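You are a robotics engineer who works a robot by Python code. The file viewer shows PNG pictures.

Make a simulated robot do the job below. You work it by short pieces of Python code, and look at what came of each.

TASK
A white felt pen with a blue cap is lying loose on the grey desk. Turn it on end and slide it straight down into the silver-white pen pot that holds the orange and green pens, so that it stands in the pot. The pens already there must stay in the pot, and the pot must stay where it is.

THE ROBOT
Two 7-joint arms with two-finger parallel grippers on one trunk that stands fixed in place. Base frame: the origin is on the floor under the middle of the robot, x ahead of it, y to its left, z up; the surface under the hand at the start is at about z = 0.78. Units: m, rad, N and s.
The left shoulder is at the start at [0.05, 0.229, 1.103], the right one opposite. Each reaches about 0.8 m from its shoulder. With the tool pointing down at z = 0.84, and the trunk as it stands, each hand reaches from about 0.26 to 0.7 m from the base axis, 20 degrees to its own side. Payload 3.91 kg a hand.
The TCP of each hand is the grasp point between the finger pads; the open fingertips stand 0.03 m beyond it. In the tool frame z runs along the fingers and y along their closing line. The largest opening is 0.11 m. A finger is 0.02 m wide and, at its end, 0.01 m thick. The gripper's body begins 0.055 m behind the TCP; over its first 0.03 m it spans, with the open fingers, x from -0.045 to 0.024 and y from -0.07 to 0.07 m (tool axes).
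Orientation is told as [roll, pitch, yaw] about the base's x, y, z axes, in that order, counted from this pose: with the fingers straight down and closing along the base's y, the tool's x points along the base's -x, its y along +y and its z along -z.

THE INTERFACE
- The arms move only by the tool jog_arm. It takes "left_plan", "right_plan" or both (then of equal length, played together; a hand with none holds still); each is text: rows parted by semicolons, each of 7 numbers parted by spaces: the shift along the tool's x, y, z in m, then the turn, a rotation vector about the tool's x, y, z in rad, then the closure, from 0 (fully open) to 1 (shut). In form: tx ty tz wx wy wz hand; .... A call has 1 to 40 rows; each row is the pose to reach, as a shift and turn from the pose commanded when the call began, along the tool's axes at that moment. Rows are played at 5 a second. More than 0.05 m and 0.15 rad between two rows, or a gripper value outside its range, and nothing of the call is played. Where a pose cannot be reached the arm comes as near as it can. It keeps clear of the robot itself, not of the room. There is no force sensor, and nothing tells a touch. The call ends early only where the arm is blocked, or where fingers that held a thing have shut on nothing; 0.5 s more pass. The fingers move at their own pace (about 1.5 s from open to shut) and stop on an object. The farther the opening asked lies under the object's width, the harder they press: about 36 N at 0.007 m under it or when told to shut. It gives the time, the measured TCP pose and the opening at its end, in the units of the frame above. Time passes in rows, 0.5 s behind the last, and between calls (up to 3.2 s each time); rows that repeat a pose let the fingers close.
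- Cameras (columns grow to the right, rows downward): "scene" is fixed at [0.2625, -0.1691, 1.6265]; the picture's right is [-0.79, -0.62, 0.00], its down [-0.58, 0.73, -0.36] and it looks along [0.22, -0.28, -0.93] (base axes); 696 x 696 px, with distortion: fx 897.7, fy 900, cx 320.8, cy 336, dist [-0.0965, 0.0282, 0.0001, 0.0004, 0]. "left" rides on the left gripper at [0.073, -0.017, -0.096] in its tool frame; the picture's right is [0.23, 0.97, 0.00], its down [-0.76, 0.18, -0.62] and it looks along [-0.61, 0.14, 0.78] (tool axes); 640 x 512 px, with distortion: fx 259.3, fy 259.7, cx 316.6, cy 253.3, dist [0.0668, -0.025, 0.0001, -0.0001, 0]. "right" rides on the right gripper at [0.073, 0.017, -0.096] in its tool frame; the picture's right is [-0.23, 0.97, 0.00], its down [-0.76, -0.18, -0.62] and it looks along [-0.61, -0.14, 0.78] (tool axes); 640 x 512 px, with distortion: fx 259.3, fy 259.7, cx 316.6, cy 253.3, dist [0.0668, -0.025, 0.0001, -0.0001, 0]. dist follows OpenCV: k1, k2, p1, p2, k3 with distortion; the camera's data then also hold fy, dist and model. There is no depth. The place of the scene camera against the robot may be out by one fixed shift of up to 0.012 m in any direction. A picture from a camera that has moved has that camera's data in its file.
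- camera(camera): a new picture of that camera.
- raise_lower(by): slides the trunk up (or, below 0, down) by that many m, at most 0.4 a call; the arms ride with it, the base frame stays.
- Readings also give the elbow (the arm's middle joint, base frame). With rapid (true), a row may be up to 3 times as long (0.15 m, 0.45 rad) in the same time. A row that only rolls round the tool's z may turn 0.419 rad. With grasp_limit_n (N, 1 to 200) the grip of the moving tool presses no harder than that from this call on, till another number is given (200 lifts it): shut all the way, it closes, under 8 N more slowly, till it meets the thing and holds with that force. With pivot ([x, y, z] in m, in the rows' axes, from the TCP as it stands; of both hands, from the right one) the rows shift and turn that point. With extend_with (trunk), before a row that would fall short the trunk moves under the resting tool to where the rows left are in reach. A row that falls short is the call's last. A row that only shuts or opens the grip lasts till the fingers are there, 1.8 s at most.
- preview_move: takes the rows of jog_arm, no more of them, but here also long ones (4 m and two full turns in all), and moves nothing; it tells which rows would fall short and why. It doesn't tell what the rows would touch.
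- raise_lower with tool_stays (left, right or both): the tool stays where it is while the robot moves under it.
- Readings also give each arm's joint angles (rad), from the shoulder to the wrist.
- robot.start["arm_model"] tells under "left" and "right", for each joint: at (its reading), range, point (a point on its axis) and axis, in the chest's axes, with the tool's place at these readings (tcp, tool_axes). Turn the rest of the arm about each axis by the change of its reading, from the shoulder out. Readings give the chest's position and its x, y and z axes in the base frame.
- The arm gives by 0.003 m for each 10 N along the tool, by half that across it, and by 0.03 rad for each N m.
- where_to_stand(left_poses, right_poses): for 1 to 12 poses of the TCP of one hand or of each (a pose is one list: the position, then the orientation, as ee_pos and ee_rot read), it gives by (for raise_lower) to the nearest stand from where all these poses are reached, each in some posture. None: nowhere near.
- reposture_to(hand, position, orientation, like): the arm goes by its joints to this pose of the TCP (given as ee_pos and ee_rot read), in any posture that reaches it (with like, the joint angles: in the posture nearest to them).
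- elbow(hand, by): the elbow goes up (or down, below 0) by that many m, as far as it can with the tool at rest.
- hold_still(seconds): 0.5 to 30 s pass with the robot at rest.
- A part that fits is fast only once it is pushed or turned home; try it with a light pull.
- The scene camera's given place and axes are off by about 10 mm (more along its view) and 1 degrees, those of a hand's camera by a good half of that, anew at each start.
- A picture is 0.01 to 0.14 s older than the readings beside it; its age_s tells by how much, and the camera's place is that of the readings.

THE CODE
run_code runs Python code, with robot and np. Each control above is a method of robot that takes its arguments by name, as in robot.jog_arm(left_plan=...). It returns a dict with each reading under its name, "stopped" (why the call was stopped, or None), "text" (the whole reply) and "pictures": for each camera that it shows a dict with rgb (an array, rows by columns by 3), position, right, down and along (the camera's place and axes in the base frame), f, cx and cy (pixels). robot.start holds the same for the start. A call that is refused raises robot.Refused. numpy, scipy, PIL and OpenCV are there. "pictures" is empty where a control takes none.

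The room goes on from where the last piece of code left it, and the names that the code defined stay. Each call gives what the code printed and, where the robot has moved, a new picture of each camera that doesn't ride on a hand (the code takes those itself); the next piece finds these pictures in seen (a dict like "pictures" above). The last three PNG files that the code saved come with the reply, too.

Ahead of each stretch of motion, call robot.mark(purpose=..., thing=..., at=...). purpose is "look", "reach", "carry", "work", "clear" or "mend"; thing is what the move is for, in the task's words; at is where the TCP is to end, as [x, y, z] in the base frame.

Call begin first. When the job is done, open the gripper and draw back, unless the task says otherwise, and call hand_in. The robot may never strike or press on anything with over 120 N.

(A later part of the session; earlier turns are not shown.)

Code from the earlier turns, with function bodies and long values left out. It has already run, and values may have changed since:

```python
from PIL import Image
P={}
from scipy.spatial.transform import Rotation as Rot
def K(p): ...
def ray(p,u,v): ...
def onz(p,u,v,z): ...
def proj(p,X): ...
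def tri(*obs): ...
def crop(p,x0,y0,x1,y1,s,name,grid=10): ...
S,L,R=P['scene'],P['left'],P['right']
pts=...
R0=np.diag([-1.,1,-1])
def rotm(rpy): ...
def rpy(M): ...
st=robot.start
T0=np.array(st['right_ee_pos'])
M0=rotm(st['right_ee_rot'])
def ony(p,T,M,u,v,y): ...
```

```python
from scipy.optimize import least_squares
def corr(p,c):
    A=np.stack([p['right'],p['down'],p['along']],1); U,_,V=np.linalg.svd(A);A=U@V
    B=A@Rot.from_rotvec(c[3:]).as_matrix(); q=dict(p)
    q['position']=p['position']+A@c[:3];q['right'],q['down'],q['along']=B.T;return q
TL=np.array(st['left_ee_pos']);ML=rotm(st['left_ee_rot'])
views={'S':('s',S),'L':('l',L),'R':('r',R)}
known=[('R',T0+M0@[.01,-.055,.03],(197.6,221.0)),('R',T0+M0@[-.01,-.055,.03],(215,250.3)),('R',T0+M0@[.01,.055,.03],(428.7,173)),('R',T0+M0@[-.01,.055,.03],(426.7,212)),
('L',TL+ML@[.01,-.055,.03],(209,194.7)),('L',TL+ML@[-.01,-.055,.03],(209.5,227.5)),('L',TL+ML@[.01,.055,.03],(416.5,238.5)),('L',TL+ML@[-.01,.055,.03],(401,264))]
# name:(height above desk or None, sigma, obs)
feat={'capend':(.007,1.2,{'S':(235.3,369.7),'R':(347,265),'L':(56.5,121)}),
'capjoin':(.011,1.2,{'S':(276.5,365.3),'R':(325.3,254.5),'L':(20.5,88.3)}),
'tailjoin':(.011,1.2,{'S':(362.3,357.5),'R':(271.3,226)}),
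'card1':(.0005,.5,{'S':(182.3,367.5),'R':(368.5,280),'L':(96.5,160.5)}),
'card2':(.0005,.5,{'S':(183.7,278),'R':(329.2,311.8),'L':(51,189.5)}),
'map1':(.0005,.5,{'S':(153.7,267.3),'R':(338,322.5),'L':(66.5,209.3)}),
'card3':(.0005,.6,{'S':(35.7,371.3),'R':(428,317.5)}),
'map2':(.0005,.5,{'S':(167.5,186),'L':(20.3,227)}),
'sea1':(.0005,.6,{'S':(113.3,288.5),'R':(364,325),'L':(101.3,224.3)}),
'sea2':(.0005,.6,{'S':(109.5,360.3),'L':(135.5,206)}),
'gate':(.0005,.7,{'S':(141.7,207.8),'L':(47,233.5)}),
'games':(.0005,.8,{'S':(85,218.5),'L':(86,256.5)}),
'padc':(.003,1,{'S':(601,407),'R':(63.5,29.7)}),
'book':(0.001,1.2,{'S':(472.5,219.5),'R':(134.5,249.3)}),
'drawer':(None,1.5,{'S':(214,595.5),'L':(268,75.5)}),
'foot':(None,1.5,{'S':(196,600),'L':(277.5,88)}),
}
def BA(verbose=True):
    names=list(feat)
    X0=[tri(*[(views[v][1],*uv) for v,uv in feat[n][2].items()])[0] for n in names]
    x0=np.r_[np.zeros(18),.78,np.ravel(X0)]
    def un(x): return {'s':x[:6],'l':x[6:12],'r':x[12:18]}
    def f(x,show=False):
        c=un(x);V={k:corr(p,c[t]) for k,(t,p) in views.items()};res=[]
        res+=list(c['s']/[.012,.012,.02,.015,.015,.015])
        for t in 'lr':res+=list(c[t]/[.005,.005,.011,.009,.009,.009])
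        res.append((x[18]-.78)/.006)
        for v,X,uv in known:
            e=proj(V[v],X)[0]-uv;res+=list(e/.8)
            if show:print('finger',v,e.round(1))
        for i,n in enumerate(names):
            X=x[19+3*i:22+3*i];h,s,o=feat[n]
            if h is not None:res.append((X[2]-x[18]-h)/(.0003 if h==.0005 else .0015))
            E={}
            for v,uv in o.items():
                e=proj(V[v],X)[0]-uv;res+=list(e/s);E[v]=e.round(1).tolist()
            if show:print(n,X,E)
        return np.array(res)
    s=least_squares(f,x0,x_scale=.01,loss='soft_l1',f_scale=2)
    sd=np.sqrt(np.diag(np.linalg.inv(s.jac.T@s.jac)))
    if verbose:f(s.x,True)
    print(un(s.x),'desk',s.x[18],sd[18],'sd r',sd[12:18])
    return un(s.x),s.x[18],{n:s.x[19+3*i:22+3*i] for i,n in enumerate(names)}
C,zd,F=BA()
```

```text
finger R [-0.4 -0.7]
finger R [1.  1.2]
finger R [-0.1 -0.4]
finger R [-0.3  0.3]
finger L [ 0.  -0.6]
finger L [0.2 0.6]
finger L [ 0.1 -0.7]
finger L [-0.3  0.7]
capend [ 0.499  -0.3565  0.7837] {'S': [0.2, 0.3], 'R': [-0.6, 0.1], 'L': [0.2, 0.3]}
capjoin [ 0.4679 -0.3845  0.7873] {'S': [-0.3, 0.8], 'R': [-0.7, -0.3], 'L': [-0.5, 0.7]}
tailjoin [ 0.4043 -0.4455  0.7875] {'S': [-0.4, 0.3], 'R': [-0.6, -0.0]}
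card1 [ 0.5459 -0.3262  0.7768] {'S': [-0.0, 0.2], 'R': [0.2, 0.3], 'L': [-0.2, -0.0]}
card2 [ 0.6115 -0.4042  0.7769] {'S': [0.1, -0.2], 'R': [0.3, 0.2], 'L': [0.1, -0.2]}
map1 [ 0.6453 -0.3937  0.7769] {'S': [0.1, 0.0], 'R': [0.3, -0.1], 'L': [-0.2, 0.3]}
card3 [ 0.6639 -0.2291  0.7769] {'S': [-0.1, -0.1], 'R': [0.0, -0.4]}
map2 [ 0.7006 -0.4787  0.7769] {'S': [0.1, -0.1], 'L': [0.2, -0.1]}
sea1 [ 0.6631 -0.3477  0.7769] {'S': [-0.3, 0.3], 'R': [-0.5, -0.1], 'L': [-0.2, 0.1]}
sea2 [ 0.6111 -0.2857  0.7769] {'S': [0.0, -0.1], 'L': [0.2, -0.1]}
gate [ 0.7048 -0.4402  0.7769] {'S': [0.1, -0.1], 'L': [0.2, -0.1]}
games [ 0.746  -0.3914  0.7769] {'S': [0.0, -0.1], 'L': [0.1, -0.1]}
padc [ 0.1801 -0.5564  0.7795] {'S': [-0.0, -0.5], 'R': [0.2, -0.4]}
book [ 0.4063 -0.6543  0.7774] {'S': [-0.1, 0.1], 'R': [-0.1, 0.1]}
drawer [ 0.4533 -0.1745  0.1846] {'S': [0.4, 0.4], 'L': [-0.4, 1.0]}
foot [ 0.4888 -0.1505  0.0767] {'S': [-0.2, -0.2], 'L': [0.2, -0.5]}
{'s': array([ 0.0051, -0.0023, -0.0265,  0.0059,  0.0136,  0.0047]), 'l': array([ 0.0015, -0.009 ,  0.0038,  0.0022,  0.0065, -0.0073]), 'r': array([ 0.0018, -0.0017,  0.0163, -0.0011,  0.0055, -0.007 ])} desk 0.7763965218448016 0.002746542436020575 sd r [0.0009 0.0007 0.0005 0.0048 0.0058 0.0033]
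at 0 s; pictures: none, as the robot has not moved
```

```python
Sc=corr(S,C['s']);Rc=corr(R,C['r']);Lc=corr(L,C['l'])
cap=onz(Sc,235.3,369.9,zd+.006);tail=onz(Sc,373,358.2,zd+.006)
ax=(cap-tail)/np.linalg.norm(cap-tail);nrm=np.array([ax[1],-ax[0],0])
print(cap,tail,np.linalg.norm(cap-tail),np.degrees(np.arctan2(ax[1],ax[0])))
print('dia',np.linalg.norm(cap-Sc['position'])*13.2/900)
def rdist(p,u,v,c,z): return np.linalg.norm(onz(p,u,v,z)[:2]-c)
def tang(p,u,v,c):
    o,d=ray(p,u,v);d=d[:2]/np.linalg.norm(d[:2]);w=c-o[:2];return abs(d[0]*w[1]-d[1]*w[0])
def f(x):
    c=x[:2];r=x[2];h=x[3]
    e=[rdist(Sc,u,v,c,h)-r for u,v in[(214.5,254),(284.7,252),(250,222.3),(251,284.5)]]
    e+=[rdist(Sc,255,320.7,c,zd)-r,rdist(Rc,302,273.7,c,zd)-r,rdist(Rc,298,321,c,h)-r,tang(Rc,278,310,c)-r,tang(Rc,322.5,310,c)-r,tang(Lc,15,167.5,c)-r]
    return e
s=least_squares(f,[.54,-.44,.033,.87]);print(s.x,s.fun);pot=s.x
w=np.r_[pot[:2],0]-cap;print('pot along,lat',w@ax,w@nrm)
for n,uv in dict(red=(225,221.3),or1=(238,207),green=(262,206.5),or2=(240.5,233.5),black=(264.3,233)).items():
    print(n,[ (onz(Sc,*uv,zd+h)[:2]-pot[:2]) for h in(.13,.14,.15)])
print('cup',[onz(Sc,207,112,z) for z in(.9,.92,.94)],onz(Sc,217,211,zd))
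print('desk back',onz(Sc,10,106,zd),onz(Sc,310,79,zd))
Z=np.array([0,0,1.])
def Mg(th):
    z=-Z*np.cos(th)-ax*np.sin(th);x=ax*np.cos(th)-Z*np.sin(th);return np.stack([x,np.cross(z,x),z],1)
def rows(T,M,poses):
    return '; '.join(' '.join('%.5f'%v for v in [*(M.T@(t-T)),*Rot.from_matrix(M.T@m).as_rotvec(),g]) for t,m,g in poses)
am=st['arm_model']['right']
def fk(q,chest=np.array(st['chest position'])):
    Rm=np.eye(3);t=np.zeros(3);pts=[]
    for i in range(7):
        p=np.array(am['point'][i]);a=np.array(am['axis'][i]);a/=np.linalg.norm(a)
        pts.append(Rm@p+t+chest);r=Rot.from_rotvec(a*(q[i]-am['at'][i])).as_matrix()
        t=t+Rm@(p-r@p);Rm=Rm@r
    return Rm@am['tcp']+t+chest,Rm@np.array(am['tool_axes']).T,pts
lo,hi=np.array(am['range']).T
def ik(T,M,q0,chest=np.array(st['chest position'])):
    def f(q):
        t,m,_=fk(q,chest);return np.r_[(t-T)*10,Rot.from_matrix(m@M.T).as_rotvec()*2,(q-q0)*.02]
    s=least_squares(f,np.clip(q0,lo+1e-3,hi-1e-3),bounds=(lo,hi));return s.x,np.linalg.norm(s.fun[:6])
for thd in(35,45):
    M=Mg(np.radians(thd));corner=cap-ax*.012;corner[2]=zd+.001;T=corner-M@[.01,0,.03]
    print(thd,T,rpy(M));q=np.array(am['at']);rv=Rot.from_matrix(M0.T@M).as_rotvec()
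    ps=[(T0+(T+Z*.08-T0)*k,M0@Rot.from_rotvec(rv*k).as_matrix(),.6) for k in np.linspace(0,1,20)[1:]]+[(T+Z*.04,M,.6),(T,M,.6)]
    for i,(t,m,g) in enumerate(ps):
        q,e=ik(t,m,q)
        if i%4==0:print(q.round(2),round(e,3),fk(q)[2][3])
    print(robot.preview_move(right_plan=rows(T0,M0,ps))['text'])
```

```text
[ 0.4996 -0.3568  0.7824] [ 0.3958 -0.4538  0.7824] 0.14203434236662826 43.066786833665574
dia 0.013545139429138838
[ 0.5416 -0.4388  0.0342  0.8677] [-0.0006  0.0004 -0.0006 -0.0005 -0.0004  0.0006 -0.0001  0.      0.0002
  0.001 ]
pot along,lat -0.025294739063839992 0.08862610796604302
red [array([0.0247, 0.0018]), array([0.0205, 0.0055]), array([0.0163, 0.0091])]
or1 [array([ 0.0248, -0.0174]), array([ 0.0206, -0.0135]), array([ 0.0164, -0.0096])]
green [array([ 0.0072, -0.0318]), array([ 0.0033, -0.0277]), array([-0.0007, -0.0236])]
or2 [array([0.005 , 0.0028]), array([0.001 , 0.0064]), array([-0.0029,  0.01  ])]
black [array([-0.0122, -0.0113]), array([-0.0159, -0.0075]), array([-0.0196, -0.0037])]
cup [array([ 0.6632, -0.523 ,  0.9   ]), array([ 0.6523, -0.5135,  0.92  ]), array([ 0.6414, -0.5041,  0.94  ])] [ 0.6361 -0.4885  0.7764]
desk back [ 0.9217 -0.4462  0.7764] [ 0.6646 -0.6926  0.7764]
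35 [ 0.4974 -0.3588  0.8077] [ 0.     -0.6109 -2.3899]
[-0.08  1.67  0.35  2.26 -1.36  1.73 -2.29] 0.0 [ 0.0713 -0.5371  1.1382]
[-0.38  2.01  0.4   2.19 -1.4   1.46 -1.76] 0.0 [ 0.1184 -0.5069  1.224 ]
[-0.64  2.28  0.45  2.01 -1.38  1.37 -1.25] 0.0 [ 0.1883 -0.4592  1.2591]
[-0.86  2.5   0.48  1.74 -1.26  1.39 -0.84] 0.0 [ 0.2525 -0.4086  1.2551]
[-1.14  2.57  0.67  1.38 -1.24  1.59 -0.48] 0.0 [ 0.299  -0.3877  1.199 ]
[-1.15  2.57  0.48  1.44 -1.16  1.25 -0.24] 0.557 [ 0.299  -0.3903  1.1944]
right hand would fall short: row 18, 19, 20, 21 (row 18: joint 1, 2 at its end (1 is at the shoulder); short by 0.011 m and 0.105 rad; another posture of the arm reaches the last pose; with extend_with the robot looks for a place from which the rows are in reach)
45 [ 0.5012 -0.3553  0.8057] [ 0.     -0.7854 -2.3899]
[-0.08  1.68  0.35  2.27 -1.36  1.73 -2.29] 0.0 [ 0.0717 -0.5368  1.1409]
[-0.41  2.05  0.41  2.2  -1.43  1.46 -1.73] 0.0 [ 0.1264 -0.5008  1.2328]
[-0.68  2.35  0.47  2.01 -1.41  1.4  -1.21] 0.0 [ 0.2048 -0.4439  1.2652]
[-0.93  2.57  0.51  1.7  -1.29  1.48 -0.81] 0.0 [ 0.2721 -0.3899  1.2485]
[-1.15  2.57  0.69  1.41 -1.3   1.67 -0.45] 0.231 [ 0.2998 -0.3874  1.1973]
[-1.15  2.57  0.5   1.46 -1.21  1.35 -0.21] 0.82 [ 0.2991 -0.39    1.1947]
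right hand would fall short: row 16, 17, 18, 19, 20, 21 (row 16: joint 1, 2 at its end (1 is at the shoulder); short by 0.008 m and 0.07 rad; another posture of the arm reaches the last pose; with extend_with the robot looks for a place from which the rows are in reach)
at 0 s; pictures: scene
```

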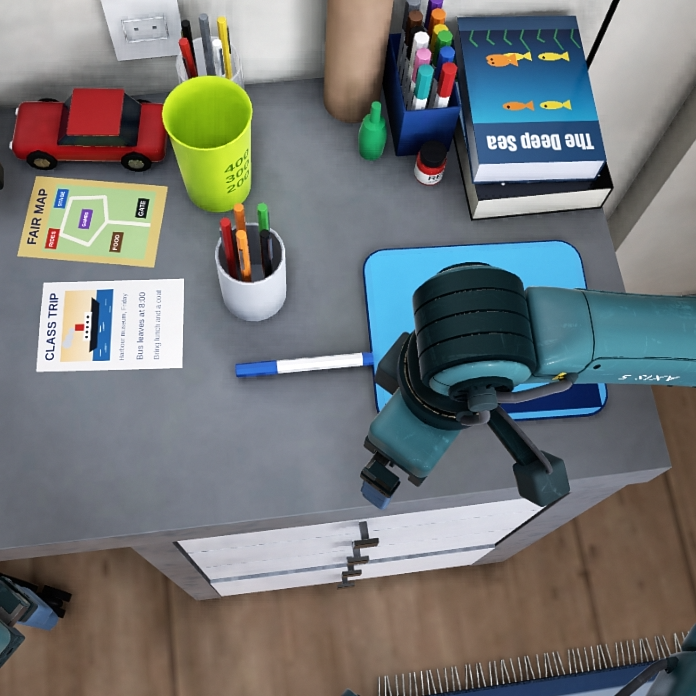

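```python
th=np.radians(40);MG=Mg(th)
corner=cap-ax*.008;corner[2]=zd+.001;TG=corner-MG@[.01,0,.03]
def Mf(head):
    h=np.array([np.cos(head),np.sin(head),0]);z=h*np.cos(th)-Z*np.sin(th);x=Z*np.cos(th)+h*np.sin(th);return np.stack([x,np.cross(z,x),z],1)
print('pen axis in tool',MG.T@ax, Mf(0.5).T@Z)
sols=[]
for j1 in(.4,.7,1.,1.3,1.6):
  for j3 in(-1.2,-.6,0):
    q,e=ik(TG,MG,np.array([j1,.5,j3,1.2,-1.3,1.6,0]))
    if e<.01: print(q.round(2),'elbow',fk(q)[2][3],'margin',np.minimum(q-lo,hi-q).min().round(2))
print(robot.where_to_stand(right_poses=[list(map(float,[*TG,*rpy(MG)]))])['text'])
```

```text
pen axis in tool [ 0.766   0.     -0.6428] [ 0.766   0.     -0.6428]
[ 1.29  0.53 -1.54  0.92 -1.94  1.99 -0.37] elbow [ 0.3166 -0.3682  1.0257] margin 0.02
[ 1.27  0.53 -1.5   0.92 -1.98  2.01 -0.37] elbow [ 0.3154 -0.368   1.0211] margin 0.0
[ 1.27  0.53 -1.5   0.92 -1.98  2.01 -0.37] elbow [ 0.3153 -0.368   1.021 ] margin 0.0
[ 1.31  0.53 -1.6   0.92 -1.89  1.97 -0.36] elbow [ 0.3182 -0.3682  1.0315] margin 0.04
[ 1.27  0.53 -1.5   0.92 -1.98  2.01 -0.37] elbow [ 0.3154 -0.368   1.0211] margin 0.0
[ 1.27  0.53 -1.5   0.92 -1.98  2.01 -0.37] elbow [ 0.3153 -0.368   1.021 ] margin 0.0
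[ 1.34  0.53 -1.66  0.92 -1.84  1.95 -0.35] elbow [ 0.3199 -0.3678  1.0374] margin 0.06
[ 1.27  0.53 -1.5   0.92 -1.98  2.01 -0.37] elbow [ 0.3154 -0.368   1.0211] margin 0.0
[ 1.27  0.53 -1.5   0.92 -1.98  2.01 -0.37] elbow [ 0.3153 -0.368   1.021 ] margin 0.0
[ 1.37  0.52 -1.72  0.92 -1.79  1.92 -0.34] elbow [ 0.3216 -0.3672  1.0435] margin 0.08
[ 1.27  0.53 -1.5   0.92 -1.98  2.01 -0.37] elbow [ 0.3154 -0.368   1.0211] margin 0.0
[ 1.27  0.53 -1.5   0.92 -1.98  2.01 -0.37] elbow [ 0.3154 -0.368   1.0211] margin 0.0
[ 1.39  0.52 -1.78  0.92 -1.74  1.9  -0.34] elbow [ 0.3234 -0.3662  1.0495] margin 0.11
[ 1.27  0.53 -1.51  0.92 -1.97  2.   -0.37] elbow [ 0.3158 -0.3681  1.0225] margin 0.01
[ 1.27  0.53 -1.5   0.92 -1.98  2.01 -0.37] elbow [ 0.3154 -0.368   1.0211] margin 0.0
by: -0.1
at 0 s; pictures: scene
```

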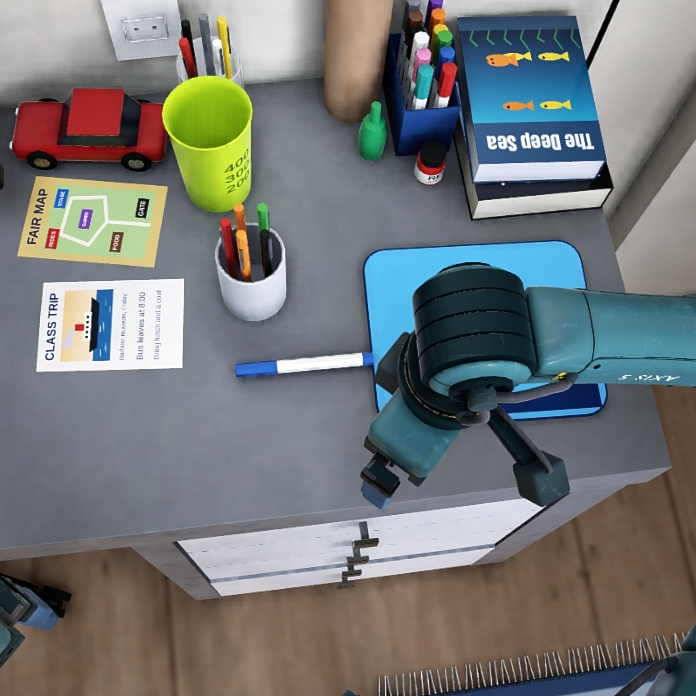

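```python
for j3 in(-1.8,-2.,-2.2,-2.4):
    q,e=ik(TG,MG,np.array([1.5,.5,j3,.92,-3.5-j3,1.8,-.3]));print(q.round(2),round(e,4),fk(q)[2][3])
qg,_=ik(TG,MG,np.array([1.5,.5,-2.15,.92,-1.4,1.8,-.3]))
TP=TG+Z*.16-nrm*.02
qp,e=ik(TP,MG,qg);print('pre',TP,qp.round(2),e,fk(qp)[2][3])
q0=np.array(st['right_joint angles'])
for k in np.linspace(0,1,11):
    t,m,pts=fk(q0+(qp-q0)*k)
    tips=[t+m@[x,y,.03] for x in(-.01,.01) for y in(-.065,.065)]
    print(round(k,1),t,m[:,2].round(2),'low',round(min(a[2] for a in tips),3),'elb',pts[3].round(2),'wr',pts[5].round(2),'cam',(t+m@[.073,.017,-.096]).round(2))
for hd in(43,20,0,-20):
    MF=Mf(np.radians(hd));TF=np.r_[pot[:2],zd+.175]-MF@[.01,0,.03]
    q=qp
    for k in np.linspace(0,1,10):
        q,e=ik(TP+(TF+Z*.13-TP)*k,MG@Rot.from_rotvec(Rot.from_matrix(MG.T@MF).as_rotvec()*k).as_matrix(),q)
    q2,e2=ik(TF,MF,q);print(hd,q.round(2),round(e,3),q2.round(2),round(e2,3),fk(q2)[2][3])
```

```text
[ 1.42  0.51 -1.85  0.92 -1.69  1.87 -0.34] 0.0 [ 0.3254 -0.3646  1.0561]
[ 1.5   0.49 -2.03  0.92 -1.54  1.8  -0.33] 0.0 [ 0.3306 -0.3586  1.0731]
[ 1.57  0.45 -2.21  0.92 -1.4   1.73 -0.34] 0.0 [ 0.3358 -0.3496  1.0894]
[ 1.63  0.4  -2.39  0.92 -1.25  1.65 -0.36] 0.0 [ 0.3409 -0.3376  1.1043]
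pre [ 0.4886 -0.3397  0.9668] [ 1.88  0.56 -2.13  1.18 -1.35  2.01 -0.27] 0.00012525121798142975 [ 0.3113 -0.3799  1.176 ]
0.0 [ 0.2969 -0.3609  1.0026] [-0.  0. -1.] low 0.973 elb [ 0.07 -0.54  1.11] wr [ 0.3  -0.36  1.19] cam [ 0.22 -0.34  1.1 ]
0.1 [ 0.3078 -0.3679  0.979 ] [-0.07  0.12 -0.99] low 0.942 elb [ 0.07 -0.54  1.08] wr [ 0.32 -0.39  1.17] cam [ 0.25 -0.34  1.08]
0.2 [ 0.3219 -0.3635  0.9528] [-0.15  0.23 -0.96] low 0.914 elb [ 0.09 -0.53  1.05] wr [ 0.35 -0.41  1.14] cam [ 0.28 -0.34  1.07]
0.3 [ 0.3387 -0.3491  0.9278] [-0.23  0.3  -0.93] low 0.893 elb [ 0.12 -0.52  1.03] wr [ 0.38 -0.41  1.1 ] cam [ 0.32 -0.32  1.04]
0.4 [ 0.357  -0.3284  0.9066] [-0.32  0.32 -0.89] low 0.87 elb [ 0.15 -0.51  1.02] wr [ 0.42 -0.39  1.08] cam [ 0.37 -0.29  1.02]
0.5 [ 0.3756 -0.3065  0.8909] [-0.41  0.28 -0.87] low 0.844 elb [ 0.19 -0.49  1.02] wr [ 0.45 -0.36  1.06] cam [ 0.41 -0.26  1.  ]
0.6 [ 0.3944 -0.2894  0.8817] [-0.48  0.19 -0.86] low 0.826 elb [ 0.22 -0.47  1.03] wr [ 0.49 -0.33  1.04] cam [ 0.44 -0.23  0.98]
0.7 [ 0.4145 -0.2821  0.8807] [-0.52  0.06 -0.85] low 0.821 elb [ 0.26 -0.45  1.05] wr [ 0.51 -0.29  1.04] cam [ 0.48 -0.21  0.96]
0.8 [ 0.4374 -0.288   0.8911] [-0.53 -0.1  -0.84] low 0.831 elb [ 0.29 -0.43  1.09] wr [ 0.54 -0.27  1.05] cam [ 0.51 -0.21  0.95]
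0.9 [ 0.4632 -0.308   0.9179] [-0.51 -0.28 -0.82] low 0.868 elb [ 0.3  -0.41  1.13] wr [ 0.56 -0.26  1.07] cam [ 0.55 -0.23  0.96]
1.0 [ 0.4886 -0.3397  0.9668] [-0.47 -0.44 -0.77] low 0.937 elb [ 0.31 -0.38  1.18] wr [ 0.58 -0.26  1.11] cam [ 0.59 -0.27  0.99]
43 [ 2.01  1.37 -1.74  1.34 -0.93  1.21 -0.81] 0.0 [ 1.77  1.42 -1.86  1.41 -0.8   0.92 -1.05] 0.0 [ 0.1152 -0.5329  1.11  ]
20 [ 2.13  1.48 -1.82  1.67 -1.35  1.01 -0.17] 0.0 [ 1.94  1.54 -2.    1.74 -1.38  0.64 -0.25] 0.0 [ 0.08   -0.5384  1.1054]
0 [ 2.19  1.46 -1.88  1.86 -1.77  1.05  0.46] 0.0 [ 1.99  1.52 -2.06  1.93 -2.05  0.72  0.63] 0.0 [ 0.0838 -0.538   1.1076]
-20 [ 2.22  1.34 -1.93  1.94 -2.05  1.26  0.99] 0.0 [ 1.98  1.39 -2.08  2.01 -2.37  1.02  1.25] 0.0 [ 0.1207 -0.531   1.1231]
at 0 s; pictures: none, as the robot has not moved
```

```python
def check(TP,MP,seed):
    qp,e=ik(TP,MP,np.array(seed))
    zs=[];dp=[];dev=[];lows=[]
    for k in np.linspace(0,1,21):
        t,m,pts=fk(q0+(qp-q0)*k);zs.append(t[2])
        tips=[t+m@[x,y,.03] for x in(-.01,.01) for y in(-.07,.07)]
        dp.append(min(np.linalg.norm(a[:2]-pot[:2]) for a in tips));lows.append(min(a[2] for a in tips))
        u=(TP-T0)/np.linalg.norm(TP-T0);w=t-T0;dev.append(np.linalg.norm(w-u*(w@u)))
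    print(TP,qp.round(2),round(e,3),'sink',round(min(TP[2],T0[2])-min(zs),3),'low',round(min(lows),3),'pot',round(min(dp),3),'dev',round(max(dev),3));return qp
for TP in([.44,-.33,.96],[.45,-.33,.93],[.47,-.33,.92]):
  for t in(10,25):
    for seed in([1.7,.8,-1.8,1.5,-1.5,1.7,-.3],[2.1,.8,-2.4,1.5,-1.1,1.5,-.3]):
        print(t,end=' ');check(np.array(TP),Mg(np.radians(t)),seed)
```

```text
10 [ 0.44 -0.33  0.96] [ 1.81  1.03 -1.75  1.74 -1.45  1.75 -0.05] 0.0 sink 0.017 low 0.901 pot 0.079 dev 0.037
10 [ 0.44 -0.33  0.96] [ 2.27  0.88 -2.39  1.74 -1.2   1.45 -0.13] 0.0 sink 0.031 low 0.883 pot 0.079 dev 0.098
25 [ 0.44 -0.33  0.96] [ 1.82  0.87 -1.83  1.61 -1.44  1.94 -0.05] 0.0 sink 0.033 low 0.876 pot 0.079 dev 0.056
25 [ 0.44 -0.33  0.96] [ 2.21  0.7  -2.43  1.61 -1.14  1.62 -0.14] 0.0 sink 0.05 low 0.854 pot 0.079 dev 0.122
10 [ 0.45 -0.33  0.93] [ 1.76  1.01 -1.77  1.7  -1.49  1.69 -0.07] 0.0 sink 0.01 low 0.878 pot 0.072 dev 0.038
10 [ 0.45 -0.33  0.93] [ 2.2   0.86 -2.4   1.7  -1.22  1.39 -0.13] 0.0 sink 0.025 low 0.858 pot 0.072 dev 0.103
25 [ 0.45 -0.33  0.93] [ 1.76  0.85 -1.85  1.56 -1.47  1.88 -0.07] 0.0 sink 0.026 low 0.853 pot 0.072 dev 0.056
25 [ 0.45 -0.33  0.93] [ 2.13  0.67 -2.44  1.56 -1.16  1.56 -0.15] 0.0 sink 0.044 low 0.829 pot 0.072 dev 0.126
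10 [ 0.47 -0.33  0.92] [ 1.73  0.95 -1.78  1.61 -1.5   1.66 -0.11] 0.0 sink 0.012 low 0.865 pot 0.059 dev 0.043
10 [ 0.47 -0.33  0.92] [ 2.14  0.8  -2.4   1.61 -1.21  1.36 -0.17] 0.0 sink 0.029 low 0.843 pot 0.059 dev 0.11
25 [ 0.47 -0.33  0.92] [ 1.73  0.79 -1.85  1.46 -1.49  1.85 -0.11] 0.0 sink 0.029 low 0.839 pot 0.058 dev 0.062
25 [ 0.47 -0.33  0.92] [ 2.07  0.63 -2.43  1.46 -1.15  1.55 -0.19] 0.0 sink 0.048 low 0.814 pot 0.058 dev 0.133
at 0 s; pictures: none, as the robot has not moved
```

```python
TP=np.array([.465,-.335,.97]);MP=Mg(np.radians(20))
qp=check(TP,MP,[2.0,.8,-2.15,1.55,-1.3,1.7,-.1])
fl=lambda a:[float(v) for v in a]
robot.mark(purpose='reach',thing='white felt pen with a blue cap',at=fl(TG))
r=robot.reposture_to(hand='right',position=fl(TP),orientation=fl(rpy(MP)),like=fl(qp));print(r['text'])
def snap(n):
    r=robot.camera(camera='right');p=r['pictures']['right'];views[n]=('r',p)
    im=Image.fromarray(p['rgb']); im.resize((im.width*2,im.height*2),Image.LANCZOS).save('right.png');return p,r
R1,r1=snap('R1');print(r1['text'])
```

```text
[ 0.465 -0.335  0.97 ] [ 2.04  0.81 -2.13  1.52 -1.29  1.73 -0.16] 0.0 sink 0.047 low 0.872 pot 0.058 dev 0.086
clock: 4.6
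left_ee_pos: [0.4145, -0.0298, 1.0794]
left_ee_rot: [0.0, 0.0, 0.001]
left_width: 0.1101
left_joint angles: [1.662, 0.079, -1.14, 1.478, 1.628, -2.014, 1.433]
left_elbow: [0.3558, 0.2363, 1.1392]
right_ee_pos: [0.4658, -0.3357, 0.9714]
right_ee_rot: [-0.005, -0.349, -2.39]
right_width: 0.11
right_joint angles: [2.021, 0.817, -2.096, 1.522, -1.304, 1.752, -0.155]
right_elbow: [0.2567, -0.4423, 1.1922]
trunk travel left (down, up): [-0.323, 0.18]
chest position: [-0.0003, -0.0004, 1.103]
chest axes: [[1.0, 0.0, 0.0], [0.0, 1.0, 0.0001], [0.0, -0.0001, 1.0]]
taken
at 5 s; pictures: scene, right.png
```

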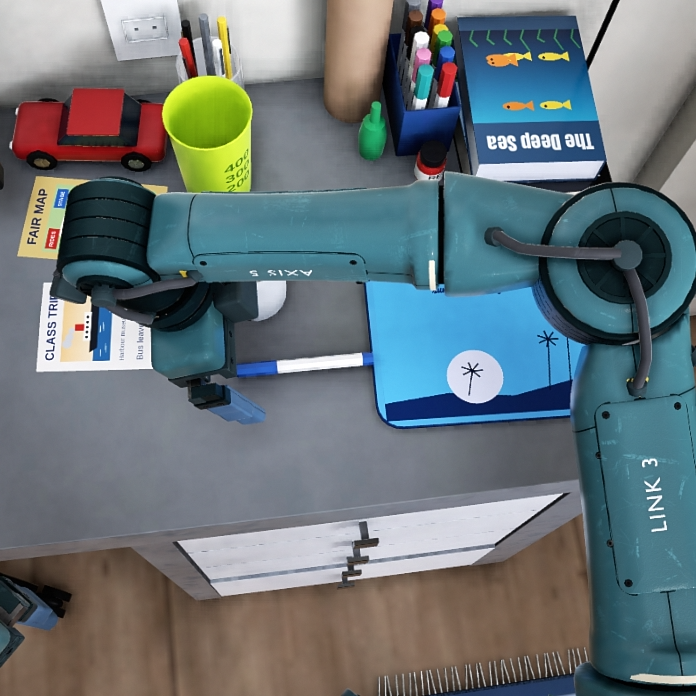

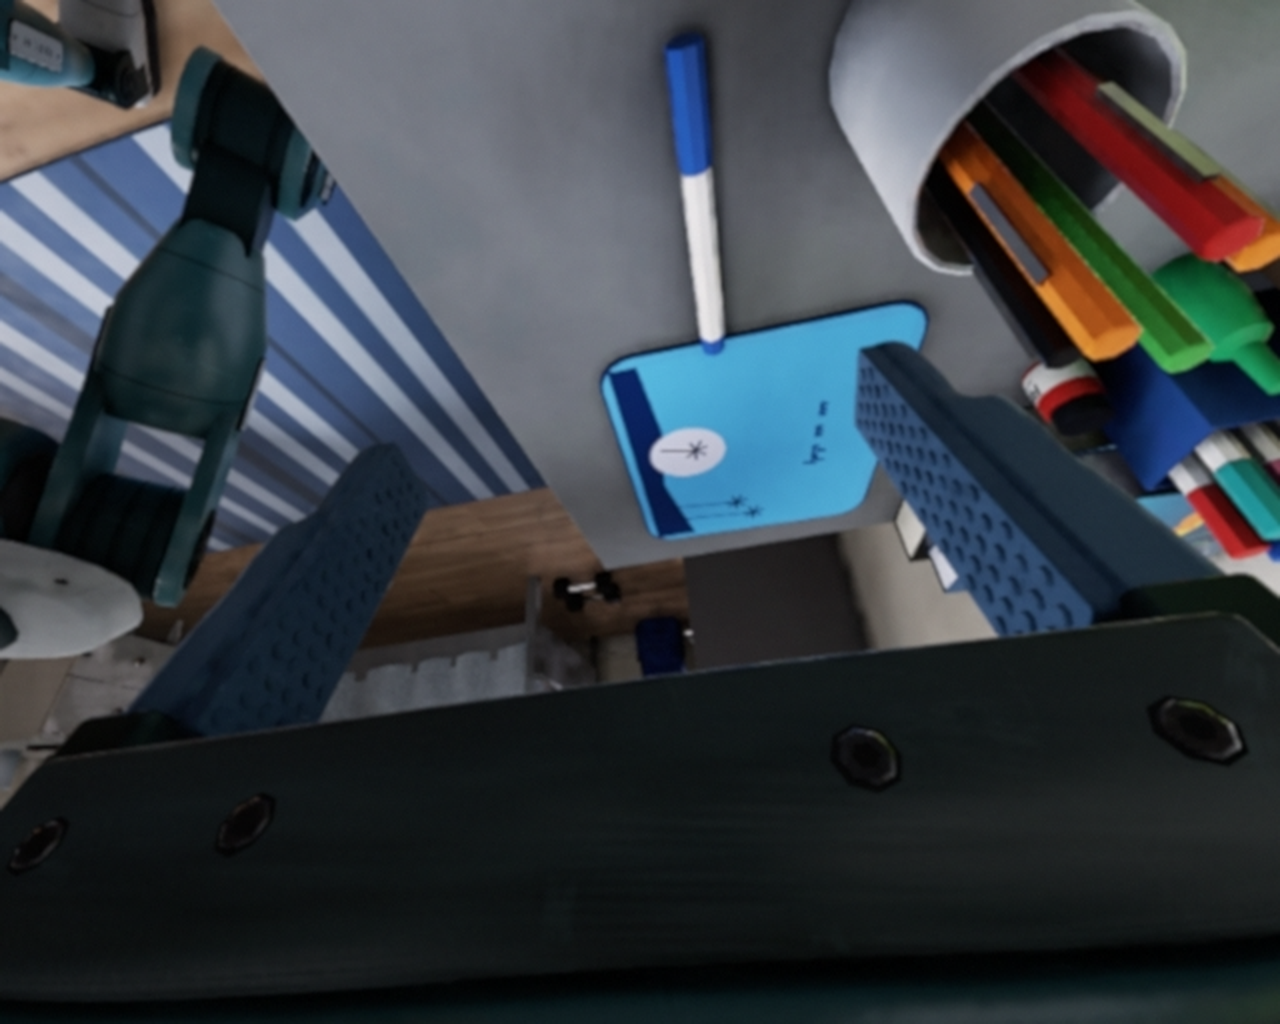

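```python
S1=seen['scene']
crop(R1,290,10,430,290,5,'a.png')
crop(R1,400,0,640,200,5,'b.png')
crop(S1,360,300,580,440,5,'c.png')
```

```text
at 5 s; pictures: a.png, b.png, c.png
```

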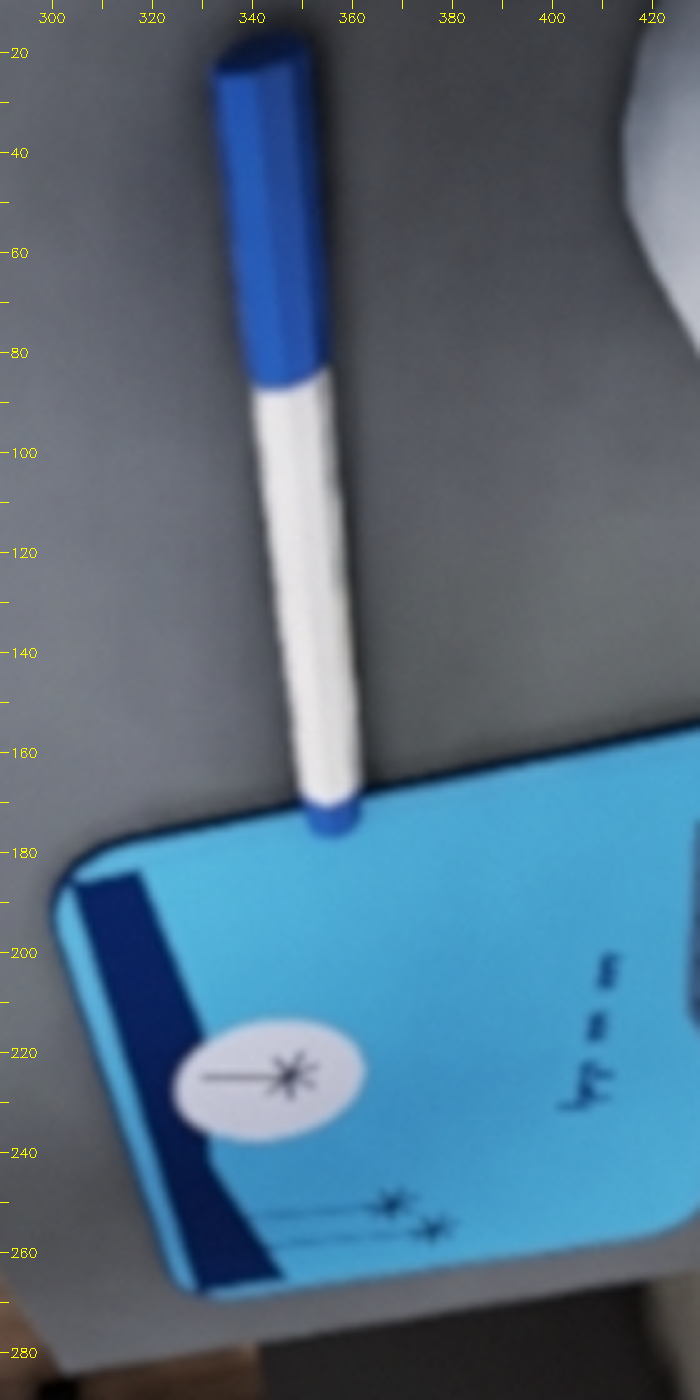

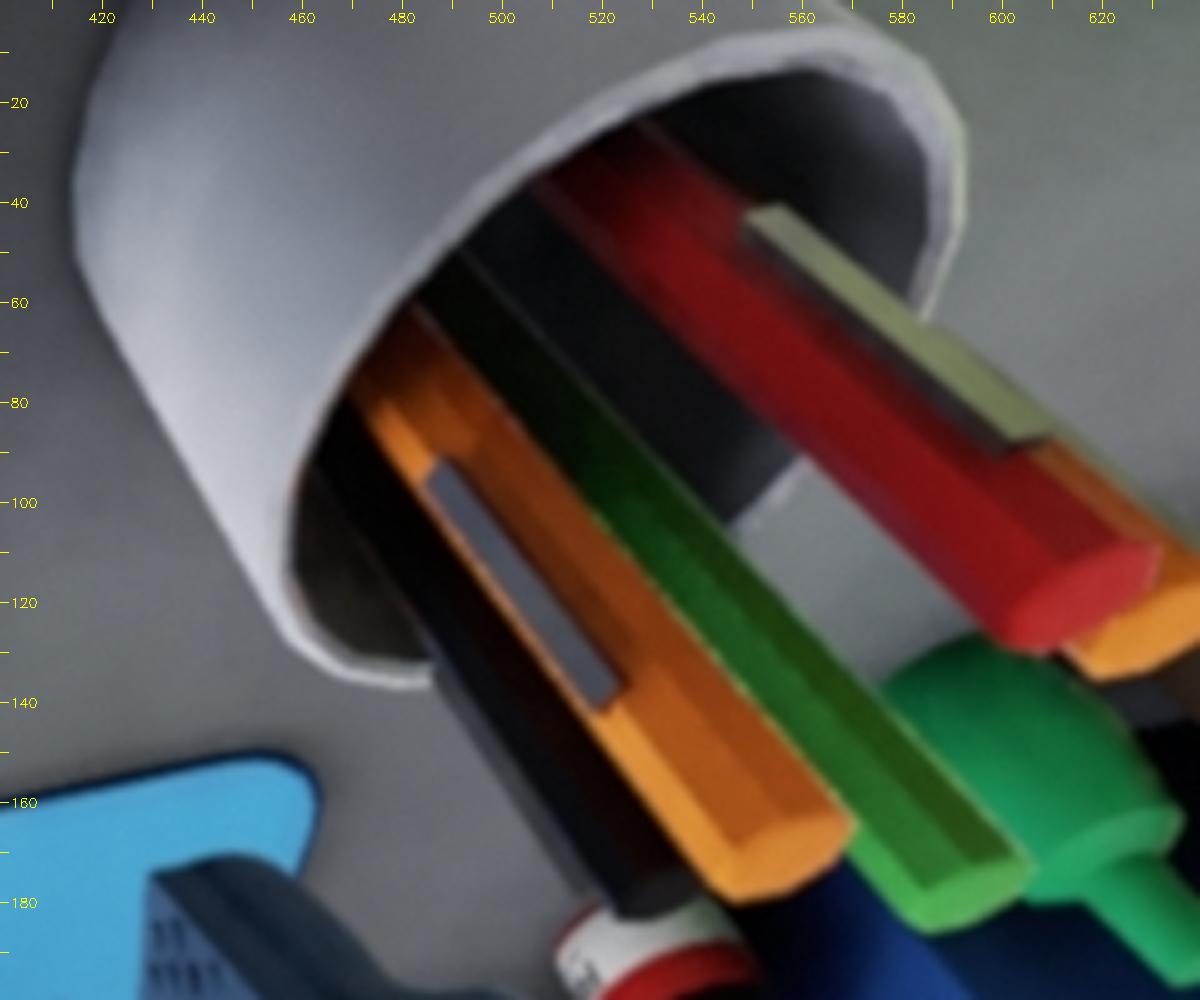

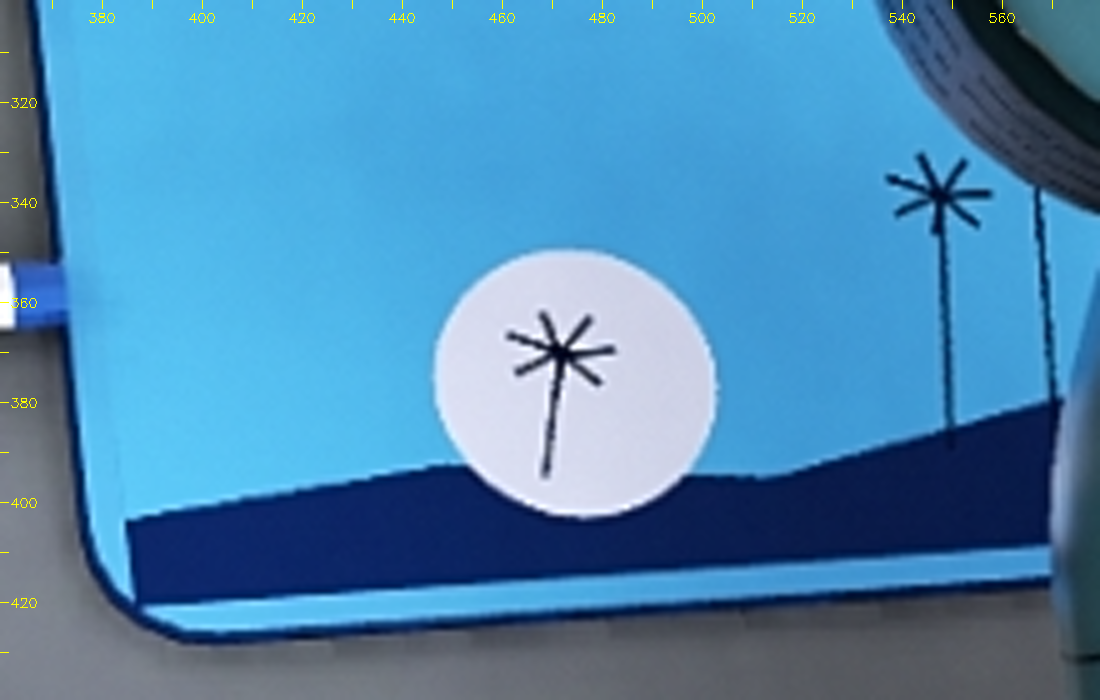

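```python
feat['capend'][2]['R1']=(342,20.3)
feat['capjoin']=(.013,1.2,{'S':(276.5,363.8),'R':(325.5,255.5),'L':(18.5,89.5),'R1':(347.3,87)})
feat['tailjoin']=(.013,1.2,{'S':(362.3,356.3),'R':(270.6,227.5),'R1':(356,170.3)})
feat['palm1']=(.003,.5,{'S':(471.8,370),'R':(192.7,162.2),'R1':(347.3,224.6)})
feat['palm2']=(.003,.5,{'S':(547.5,338.5),'R':(103.7,137),'R1':(367.8,250.6)})
feat['palm3']=(.003,.5,{'R':(77.3,135.3),'R1':(376,255.3)})
feat['hill1']=(.003,.5,{'S':(384.4,403.8),'R':(277,188),'R1':(317.3,183.5)})
feat['hill2']=(.003,.7,{'R':(58.7,70),'R1':(347,265)})
feat['deskc']=(0.0005,1,{'S':(671,467),'R1':(302.5,283.8)})
tops=dict(red=((225,221.3),(615.5,119)),or1=((238,207),(629.5,125.5)),green=((262,206.5),(594,178.5)),or2=((240.5,233.5),(557.5,171)),black=((264.3,233),(531.5,177)))
for n,(a,b) in tops.items():feat[n]=(None,1.5,{'S':a,'R1':b})
C,zd,F=BA()
Sc=corr(S,C['s']);Rc=corr(R,C['r']);Lc=corr(L,C['l']);R1c=corr(R1,C['r'])
def f(x):
    c=x[:2];r=x[2];h=x[3]
    e=[rdist(Sc,u,v,c,h)-r for u,v in[(214.5,254),(284.7,252),(250,222.3),(251,284.5)]]
    e+=[rdist(R1c,u,v,c,h)-r for u,v in[(592.7,36),(480,137),(554,104),(500,33),(562,4.5)]]
    e+=[rdist(Sc,255,320.7,c,zd)-r,rdist(Rc,302,273.7,c,zd)-r,rdist(Rc,298,321,c,h)-r,tang(Rc,278,310,c)-r,tang(Rc,322.5,310,c)-r,tang(Lc,15,167.5,c)-r,tang(R1c,434.5,90,c)-r,rdist(R1c,414,38,c,zd)-r]
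    return e
s=least_squares(f,pot);print(s.x,s.fun);pot=s.x
print('inner',[rdist(R1c,u,v,pot[:2],pot[3]) for u,v in[(585,42),(560,13.5),(457.7,110),(478,132)]])
for n in tops:
    w=F[n][:2]-pot[:2];print(n,w,np.linalg.norm(w).round(4),np.degrees(np.arctan2(w[1],w[0])).round(),(F[n][2]-zd).round(4))
cap=F['capend'];tail=onz(Sc,373,358.2,zd+.0065);print(cap,tail,np.linalg.norm(cap-tail))
a=onz(R1c,342,20.3,zd+.0065);b=onz(R1c,355.3,165,zd+.0065);print(a,b,np.degrees(np.arctan2(*(a-b)[1::-1])),np.degrees(np.arctan2(*(cap-tail)[1::-1])))
```

```text
finger R [-0.2 -0.9]
finger R [1.1 1.1]
finger R [-0.3 -0.3]
finger R [-0.4  0.5]
finger L [ 0.  -0.5]
finger L [0.3 0.8]
finger L [ 0.1 -0.9]
finger L [-0.1  0.7]
capend [ 0.4948 -0.3564  0.7864] {'S': [0.2, 0.1], 'R': [-0.7, 0.1], 'L': [0.1, 0.5], 'R1': [-0.3, -0.0]}
capjoin [ 0.4642 -0.3841  0.7926] {'S': [-0.4, 1.2], 'R': [-1.0, -0.1], 'L': [-0.1, 0.4], 'R1': [0.4, 0.1]}
tailjoin [ 0.401  -0.4445  0.7934] {'S': [-0.0, 0.4], 'R': [-0.5, -0.5], 'R1': [0.4, -0.7]}
card1 [ 0.5409 -0.3261  0.7797] {'S': [-0.1, 0.2], 'R': [0.3, 0.4], 'L': [-0.4, -0.0]}
card2 [ 0.6053 -0.4032  0.7798] {'S': [0.2, -0.2], 'R': [0.3, 0.3], 'L': [0.2, -0.2]}
map1 [ 0.6387 -0.3927  0.7798] {'S': [0.2, 0.0], 'R': [0.3, 0.0], 'L': [-0.2, 0.2]}
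card3 [ 0.6568 -0.2302  0.7798] {'S': [0.0, -0.2], 'R': [0.2, -0.2]}
map2 [ 0.6929 -0.4766  0.7799] {'S': [0.2, -0.2], 'L': [0.4, -0.1]}
sea1 [ 0.6562 -0.3472  0.7798] {'S': [-0.4, 0.4], 'R': [-0.4, 0.1], 'L': [-0.4, 0.0]}
sea2 [ 0.6051 -0.2858  0.7798] {'S': [-0.2, -0.0], 'L': [-0.1, -0.2]}
gate [ 0.6972 -0.4385  0.7798] {'S': [0.2, -0.2], 'L': [0.3, -0.1]}
games [ 0.7376 -0.3902  0.7798] {'S': [-0.0, -0.1], 'L': [0.0, -0.2]}
padc [ 0.1794 -0.5551  0.7824] {'S': [-0.2, -0.8], 'R': [0.2, -0.6]}
book [ 0.4033 -0.651   0.7803] {'S': [-0.3, 0.0], 'R': [-0.3, -0.1]}
drawer [ 0.4444 -0.1769  0.1951] {'S': [0.5, 0.5], 'L': [-0.5, 1.1]}
foot [ 0.4781 -0.1534  0.0916] {'S': [-0.1, -0.1], 'L': [0.1, -0.3]}
palm1 [ 0.3058 -0.5056  0.7825] {'S': [0.0, 0.1], 'R': [0.0, 0.0], 'R1': [0.1, -0.0]}
palm2 [ 0.2627 -0.5831  0.7829] {'S': [-0.1, -0.1], 'R': [-0.1, -0.0], 'R1': [-0.2, -0.3]}
palm3 [ 0.2558 -0.6092  0.7824] {'R': [-0.1, 0.1], 'R1': [-0.1, -0.1]}
hill1 [ 0.3552 -0.4215  0.7829] {'S': [0.0, 0.1], 'R': [-0.0, -0.0], 'R1': [0.0, -0.1]}
hill2 [ 0.2033 -0.5822  0.7824] {'R': [0.0, -0.1], 'R1': [0.1, 0.0]}
deskc [ 0.0888 -0.5461  0.7798] {'S': [-0.1, 0.0], 'R1': [0.1, 0.4]}
red [ 0.5516 -0.4261  0.9338] {'S': [-0.1, -0.2], 'R1': [-0.1, 0.0]}
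or1 [ 0.5547 -0.4473  0.9263] {'S': [-0.1, -0.1], 'R1': [-0.0, 0.0]}
green [ 0.5349 -0.458   0.9346] {'S': [-0.3, -0.4], 'R1': [-0.2, -0.0]}
or2 [ 0.5294 -0.422   0.9428] {'S': [-0.1, -0.3], 'R1': [-0.1, -0.0]}
black [ 0.5188 -0.4414  0.9259] {'S': [0.1, 0.3], 'R1': [0.1, 0.0]}
{'s': array([ 0.0013, -0.0043, -0.0199,  0.0016,  0.0204,  0.0022]), 'l': array([ 0.0022, -0.0077,  0.0038,  0.0118,  0.0024, -0.0053]), 'r': array([ 0.0019, -0.0011,  0.0162,  0.0038,  0.0048, -0.0086])} desk 0.7793057637083731 0.0016084292590772696 sd r [0.0004 0.0005 0.0005 0.003  0.002  0.0028]
[ 0.5373 -0.4375  0.034   0.8695] [-0.0006  0.0001 -0.0009 -0.0006  0.     -0.0008  0.0009  0.0002  0.0007
 -0.0001  0.0009 -0.0001  0.     -0.      0.0001  0.0001  0.    ]
inner [np.float64(0.03077883296782569), np.float64(0.03128831220940421), np.float64(0.030440581415778416), np.float64(0.02986053028963806)]
red [0.0142 0.0114] 0.0182 39.0 0.1545
or1 [ 0.0173 -0.0098] 0.0199 -30.0 0.147
green [-0.0025 -0.0205] 0.0206 -97.0 0.1553
or2 [-0.0079  0.0155] 0.0174 117.0 0.1635
black [-0.0185 -0.0039] 0.0189 -168.0 0.1466
[ 0.4948 -0.3564  0.7864] [ 0.3927 -0.4524  0.7858] 0.1401315644985168
[ 0.4948 -0.3568  0.7858] [ 0.4009 -0.4443  0.7858] 43.01496829567303 43.24249067687931
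at 5 s; pictures: none, as the robot has not moved
```

```python
cap=np.array([.4948,-.3566,zd+.0066]);a_=np.radians(43.1);ax=np.array([np.cos(a_),np.sin(a_),0]);nrm=np.array([ax[1],-ax[0],0])
A_=np.array([.01,0,.03]);MG=Mg(th)
def box(x,y,z,d=.003):
    g=np.meshgrid(*[np.linspace(a,b,max(2,int((b-a)/d)+2)) for a,b in(x,y,z)]);return np.stack([v.ravel() for v in g],1)
def hand(w):
    h=w/2;B=[box((-.024,.024),(-.07,.07),(-.11,-.055),.005),box((-.045,0),(-.03,.03),(-.12,-.055),.005)]
    for s in(1,-1):
        B+=[box((-.01,.01),(h,h+.01),(0,.03),.0015)*[1,s,1],box((-.012,.012),(h,h+.016),(-.055,0.005))*[1,s,1]]
    return np.vstack(B)
def obst(): return [('pot',pot[:2],.034,pot[3])]+[(n,F[n][:2],.005,F[n][2]) for n in tops]+[('cup',np.array([.65,-.51]),.045,.93)]
def clear(T,M,w):
    X=T+hand(w)@M.T;o=[]
    for n,c,r,z in obst():
        a=np.linalg.norm(X[:,:2]-c,axis=1)-r;b=X[:,2]-z
        d=np.where((a<0)&(b<0),np.maximum(a,b),np.hypot(np.maximum(a,0),np.maximum(b,0)));o.append((round(float(d.min()),4),n))
    return min(o)
ease=lambda k:k*k*(3-2*k)
Tc,Mc=TP.copy(),MP.copy()
c1=cap-ax*.008;c1[2]=zd+.004;c0=Tc+Mc@A_
ps=[]
for k in np.linspace(0,1,13)[1:]:
    e=ease(k);u=ease(min(1,k/.7));v=ease(min(1,k/.9));M=Mg(np.radians(20+20*u));d=c1-c0
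    c=c0+Z*d[2]*e+ax*(d@ax)*u+nrm*(d@nrm)*v
    g=.68*min(1,k/.5);ps.append((c-M@A_,M,g));print(ps[-1][0],round(g,2),clear(ps[-1][0],M,.11*(1-.68*min(1,max(0,k-.25)/.5))))
print(robot.preview_move(right_plan=rows(Tc,Mc,ps))['text'])
```

```text
[ 0.4659 -0.3353  0.9669] 0.11 (0.0367, 'or2')
[ 0.4684 -0.3363  0.9584] 0.23 (0.0318, 'or2')
[ 0.472  -0.3378  0.9455] 0.34 (0.0251, 'or2')
[ 0.4763 -0.3397  0.9292] 0.45 (0.0269, 'or2')
[ 0.481  -0.342   0.9107] 0.57 (0.0262, 'pot')
[ 0.4857 -0.3445  0.891 ] 0.68 (0.023, 'pot')
[ 0.4899 -0.3471  0.8713] 0.68 (0.021, 'pot')
[ 0.4933 -0.3498  0.8529] 0.68 (0.0225, 'pot')
[ 0.4956 -0.3522  0.8369] 0.68 (0.0252, 'pot')
[ 0.4971 -0.3537  0.8242] 0.68 (0.019, 'pot')
[ 0.4974 -0.3541  0.8158] 0.68 (0.0148, 'pot')
[ 0.4974 -0.3541  0.8127] 0.68 (0.0143, 'pot')
every row is in reach
at 5 s; pictures: scene
```

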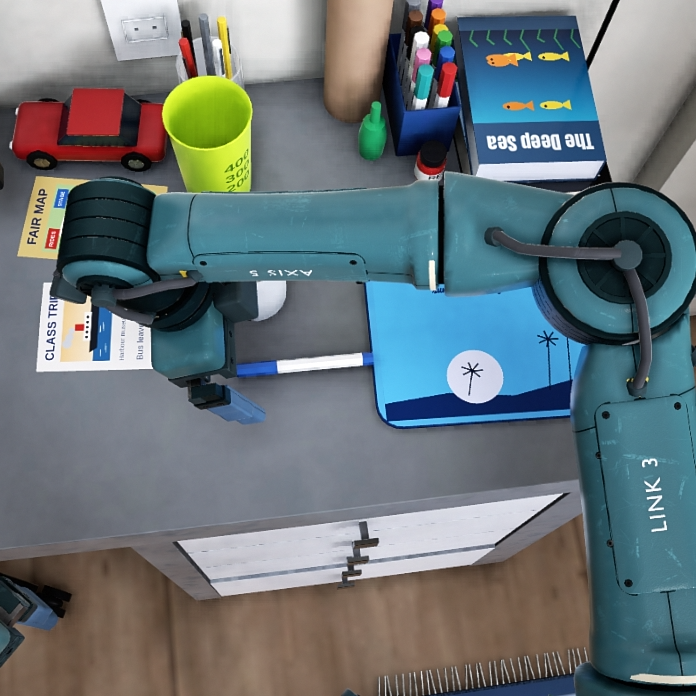

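```python
def go(ps,**kw):
    global Tc,Mc
    r=robot.jog_arm(right_plan=rows(Tc,Mc,ps),**kw)
    if r['stopped'] is None: Tc,Mc=ps[-1][0].copy(),ps[-1][1].copy()
    print('\n'.join(l for l in r['text'].split('\n') if not l.startswith('left')));print('stopped',r['stopped'],'cmd',Tc,rpy(Mc));return r
robot.mark(purpose='reach',thing='white felt pen with a blue cap',at=fl(ps[-1][0]))
r2=go(ps)
R2,_=snap('R2');R2c=corr(R2,C['r'])
print(proj(R2c,[cap,cap+Z*.0066,cap-Z*.0066,F['tailjoin']]))
crop(R2,250,130,420,290,6,'a.png')
```

```text
clock: 7.2
right_ee_pos: [0.4971, -0.3547, 0.8131]
right_ee_rot: [-0.001, -0.7, -2.387]
right_width: 0.0353
right_joint angles: [1.585, 0.473, -2.206, 0.972, -1.4, 1.735, -0.319]
right_elbow: [0.3322, -0.3568, 1.0951]
right joints allow a turn about the tool's z of: [3.316, -2.618]
trunk travel left (down, up): [-0.323, 0.18]
chest position: [-0.0003, -0.0003, 1.103]
chest axes: [[1.0, 0.0, 0.0], [0.0, 1.0, 0.0], [0.0, 0.0, 1.0]]
stopped None cmd [ 0.4974 -0.3541  0.8127] [ 0.     -0.6981 -2.3894]
[[304.3642 193.2999]
 [306.3305 207.3791]
 [302.4347 179.4944]
 [335.6281 258.5598]]
at 7 s; pictures: scene, right.png, a.png
```

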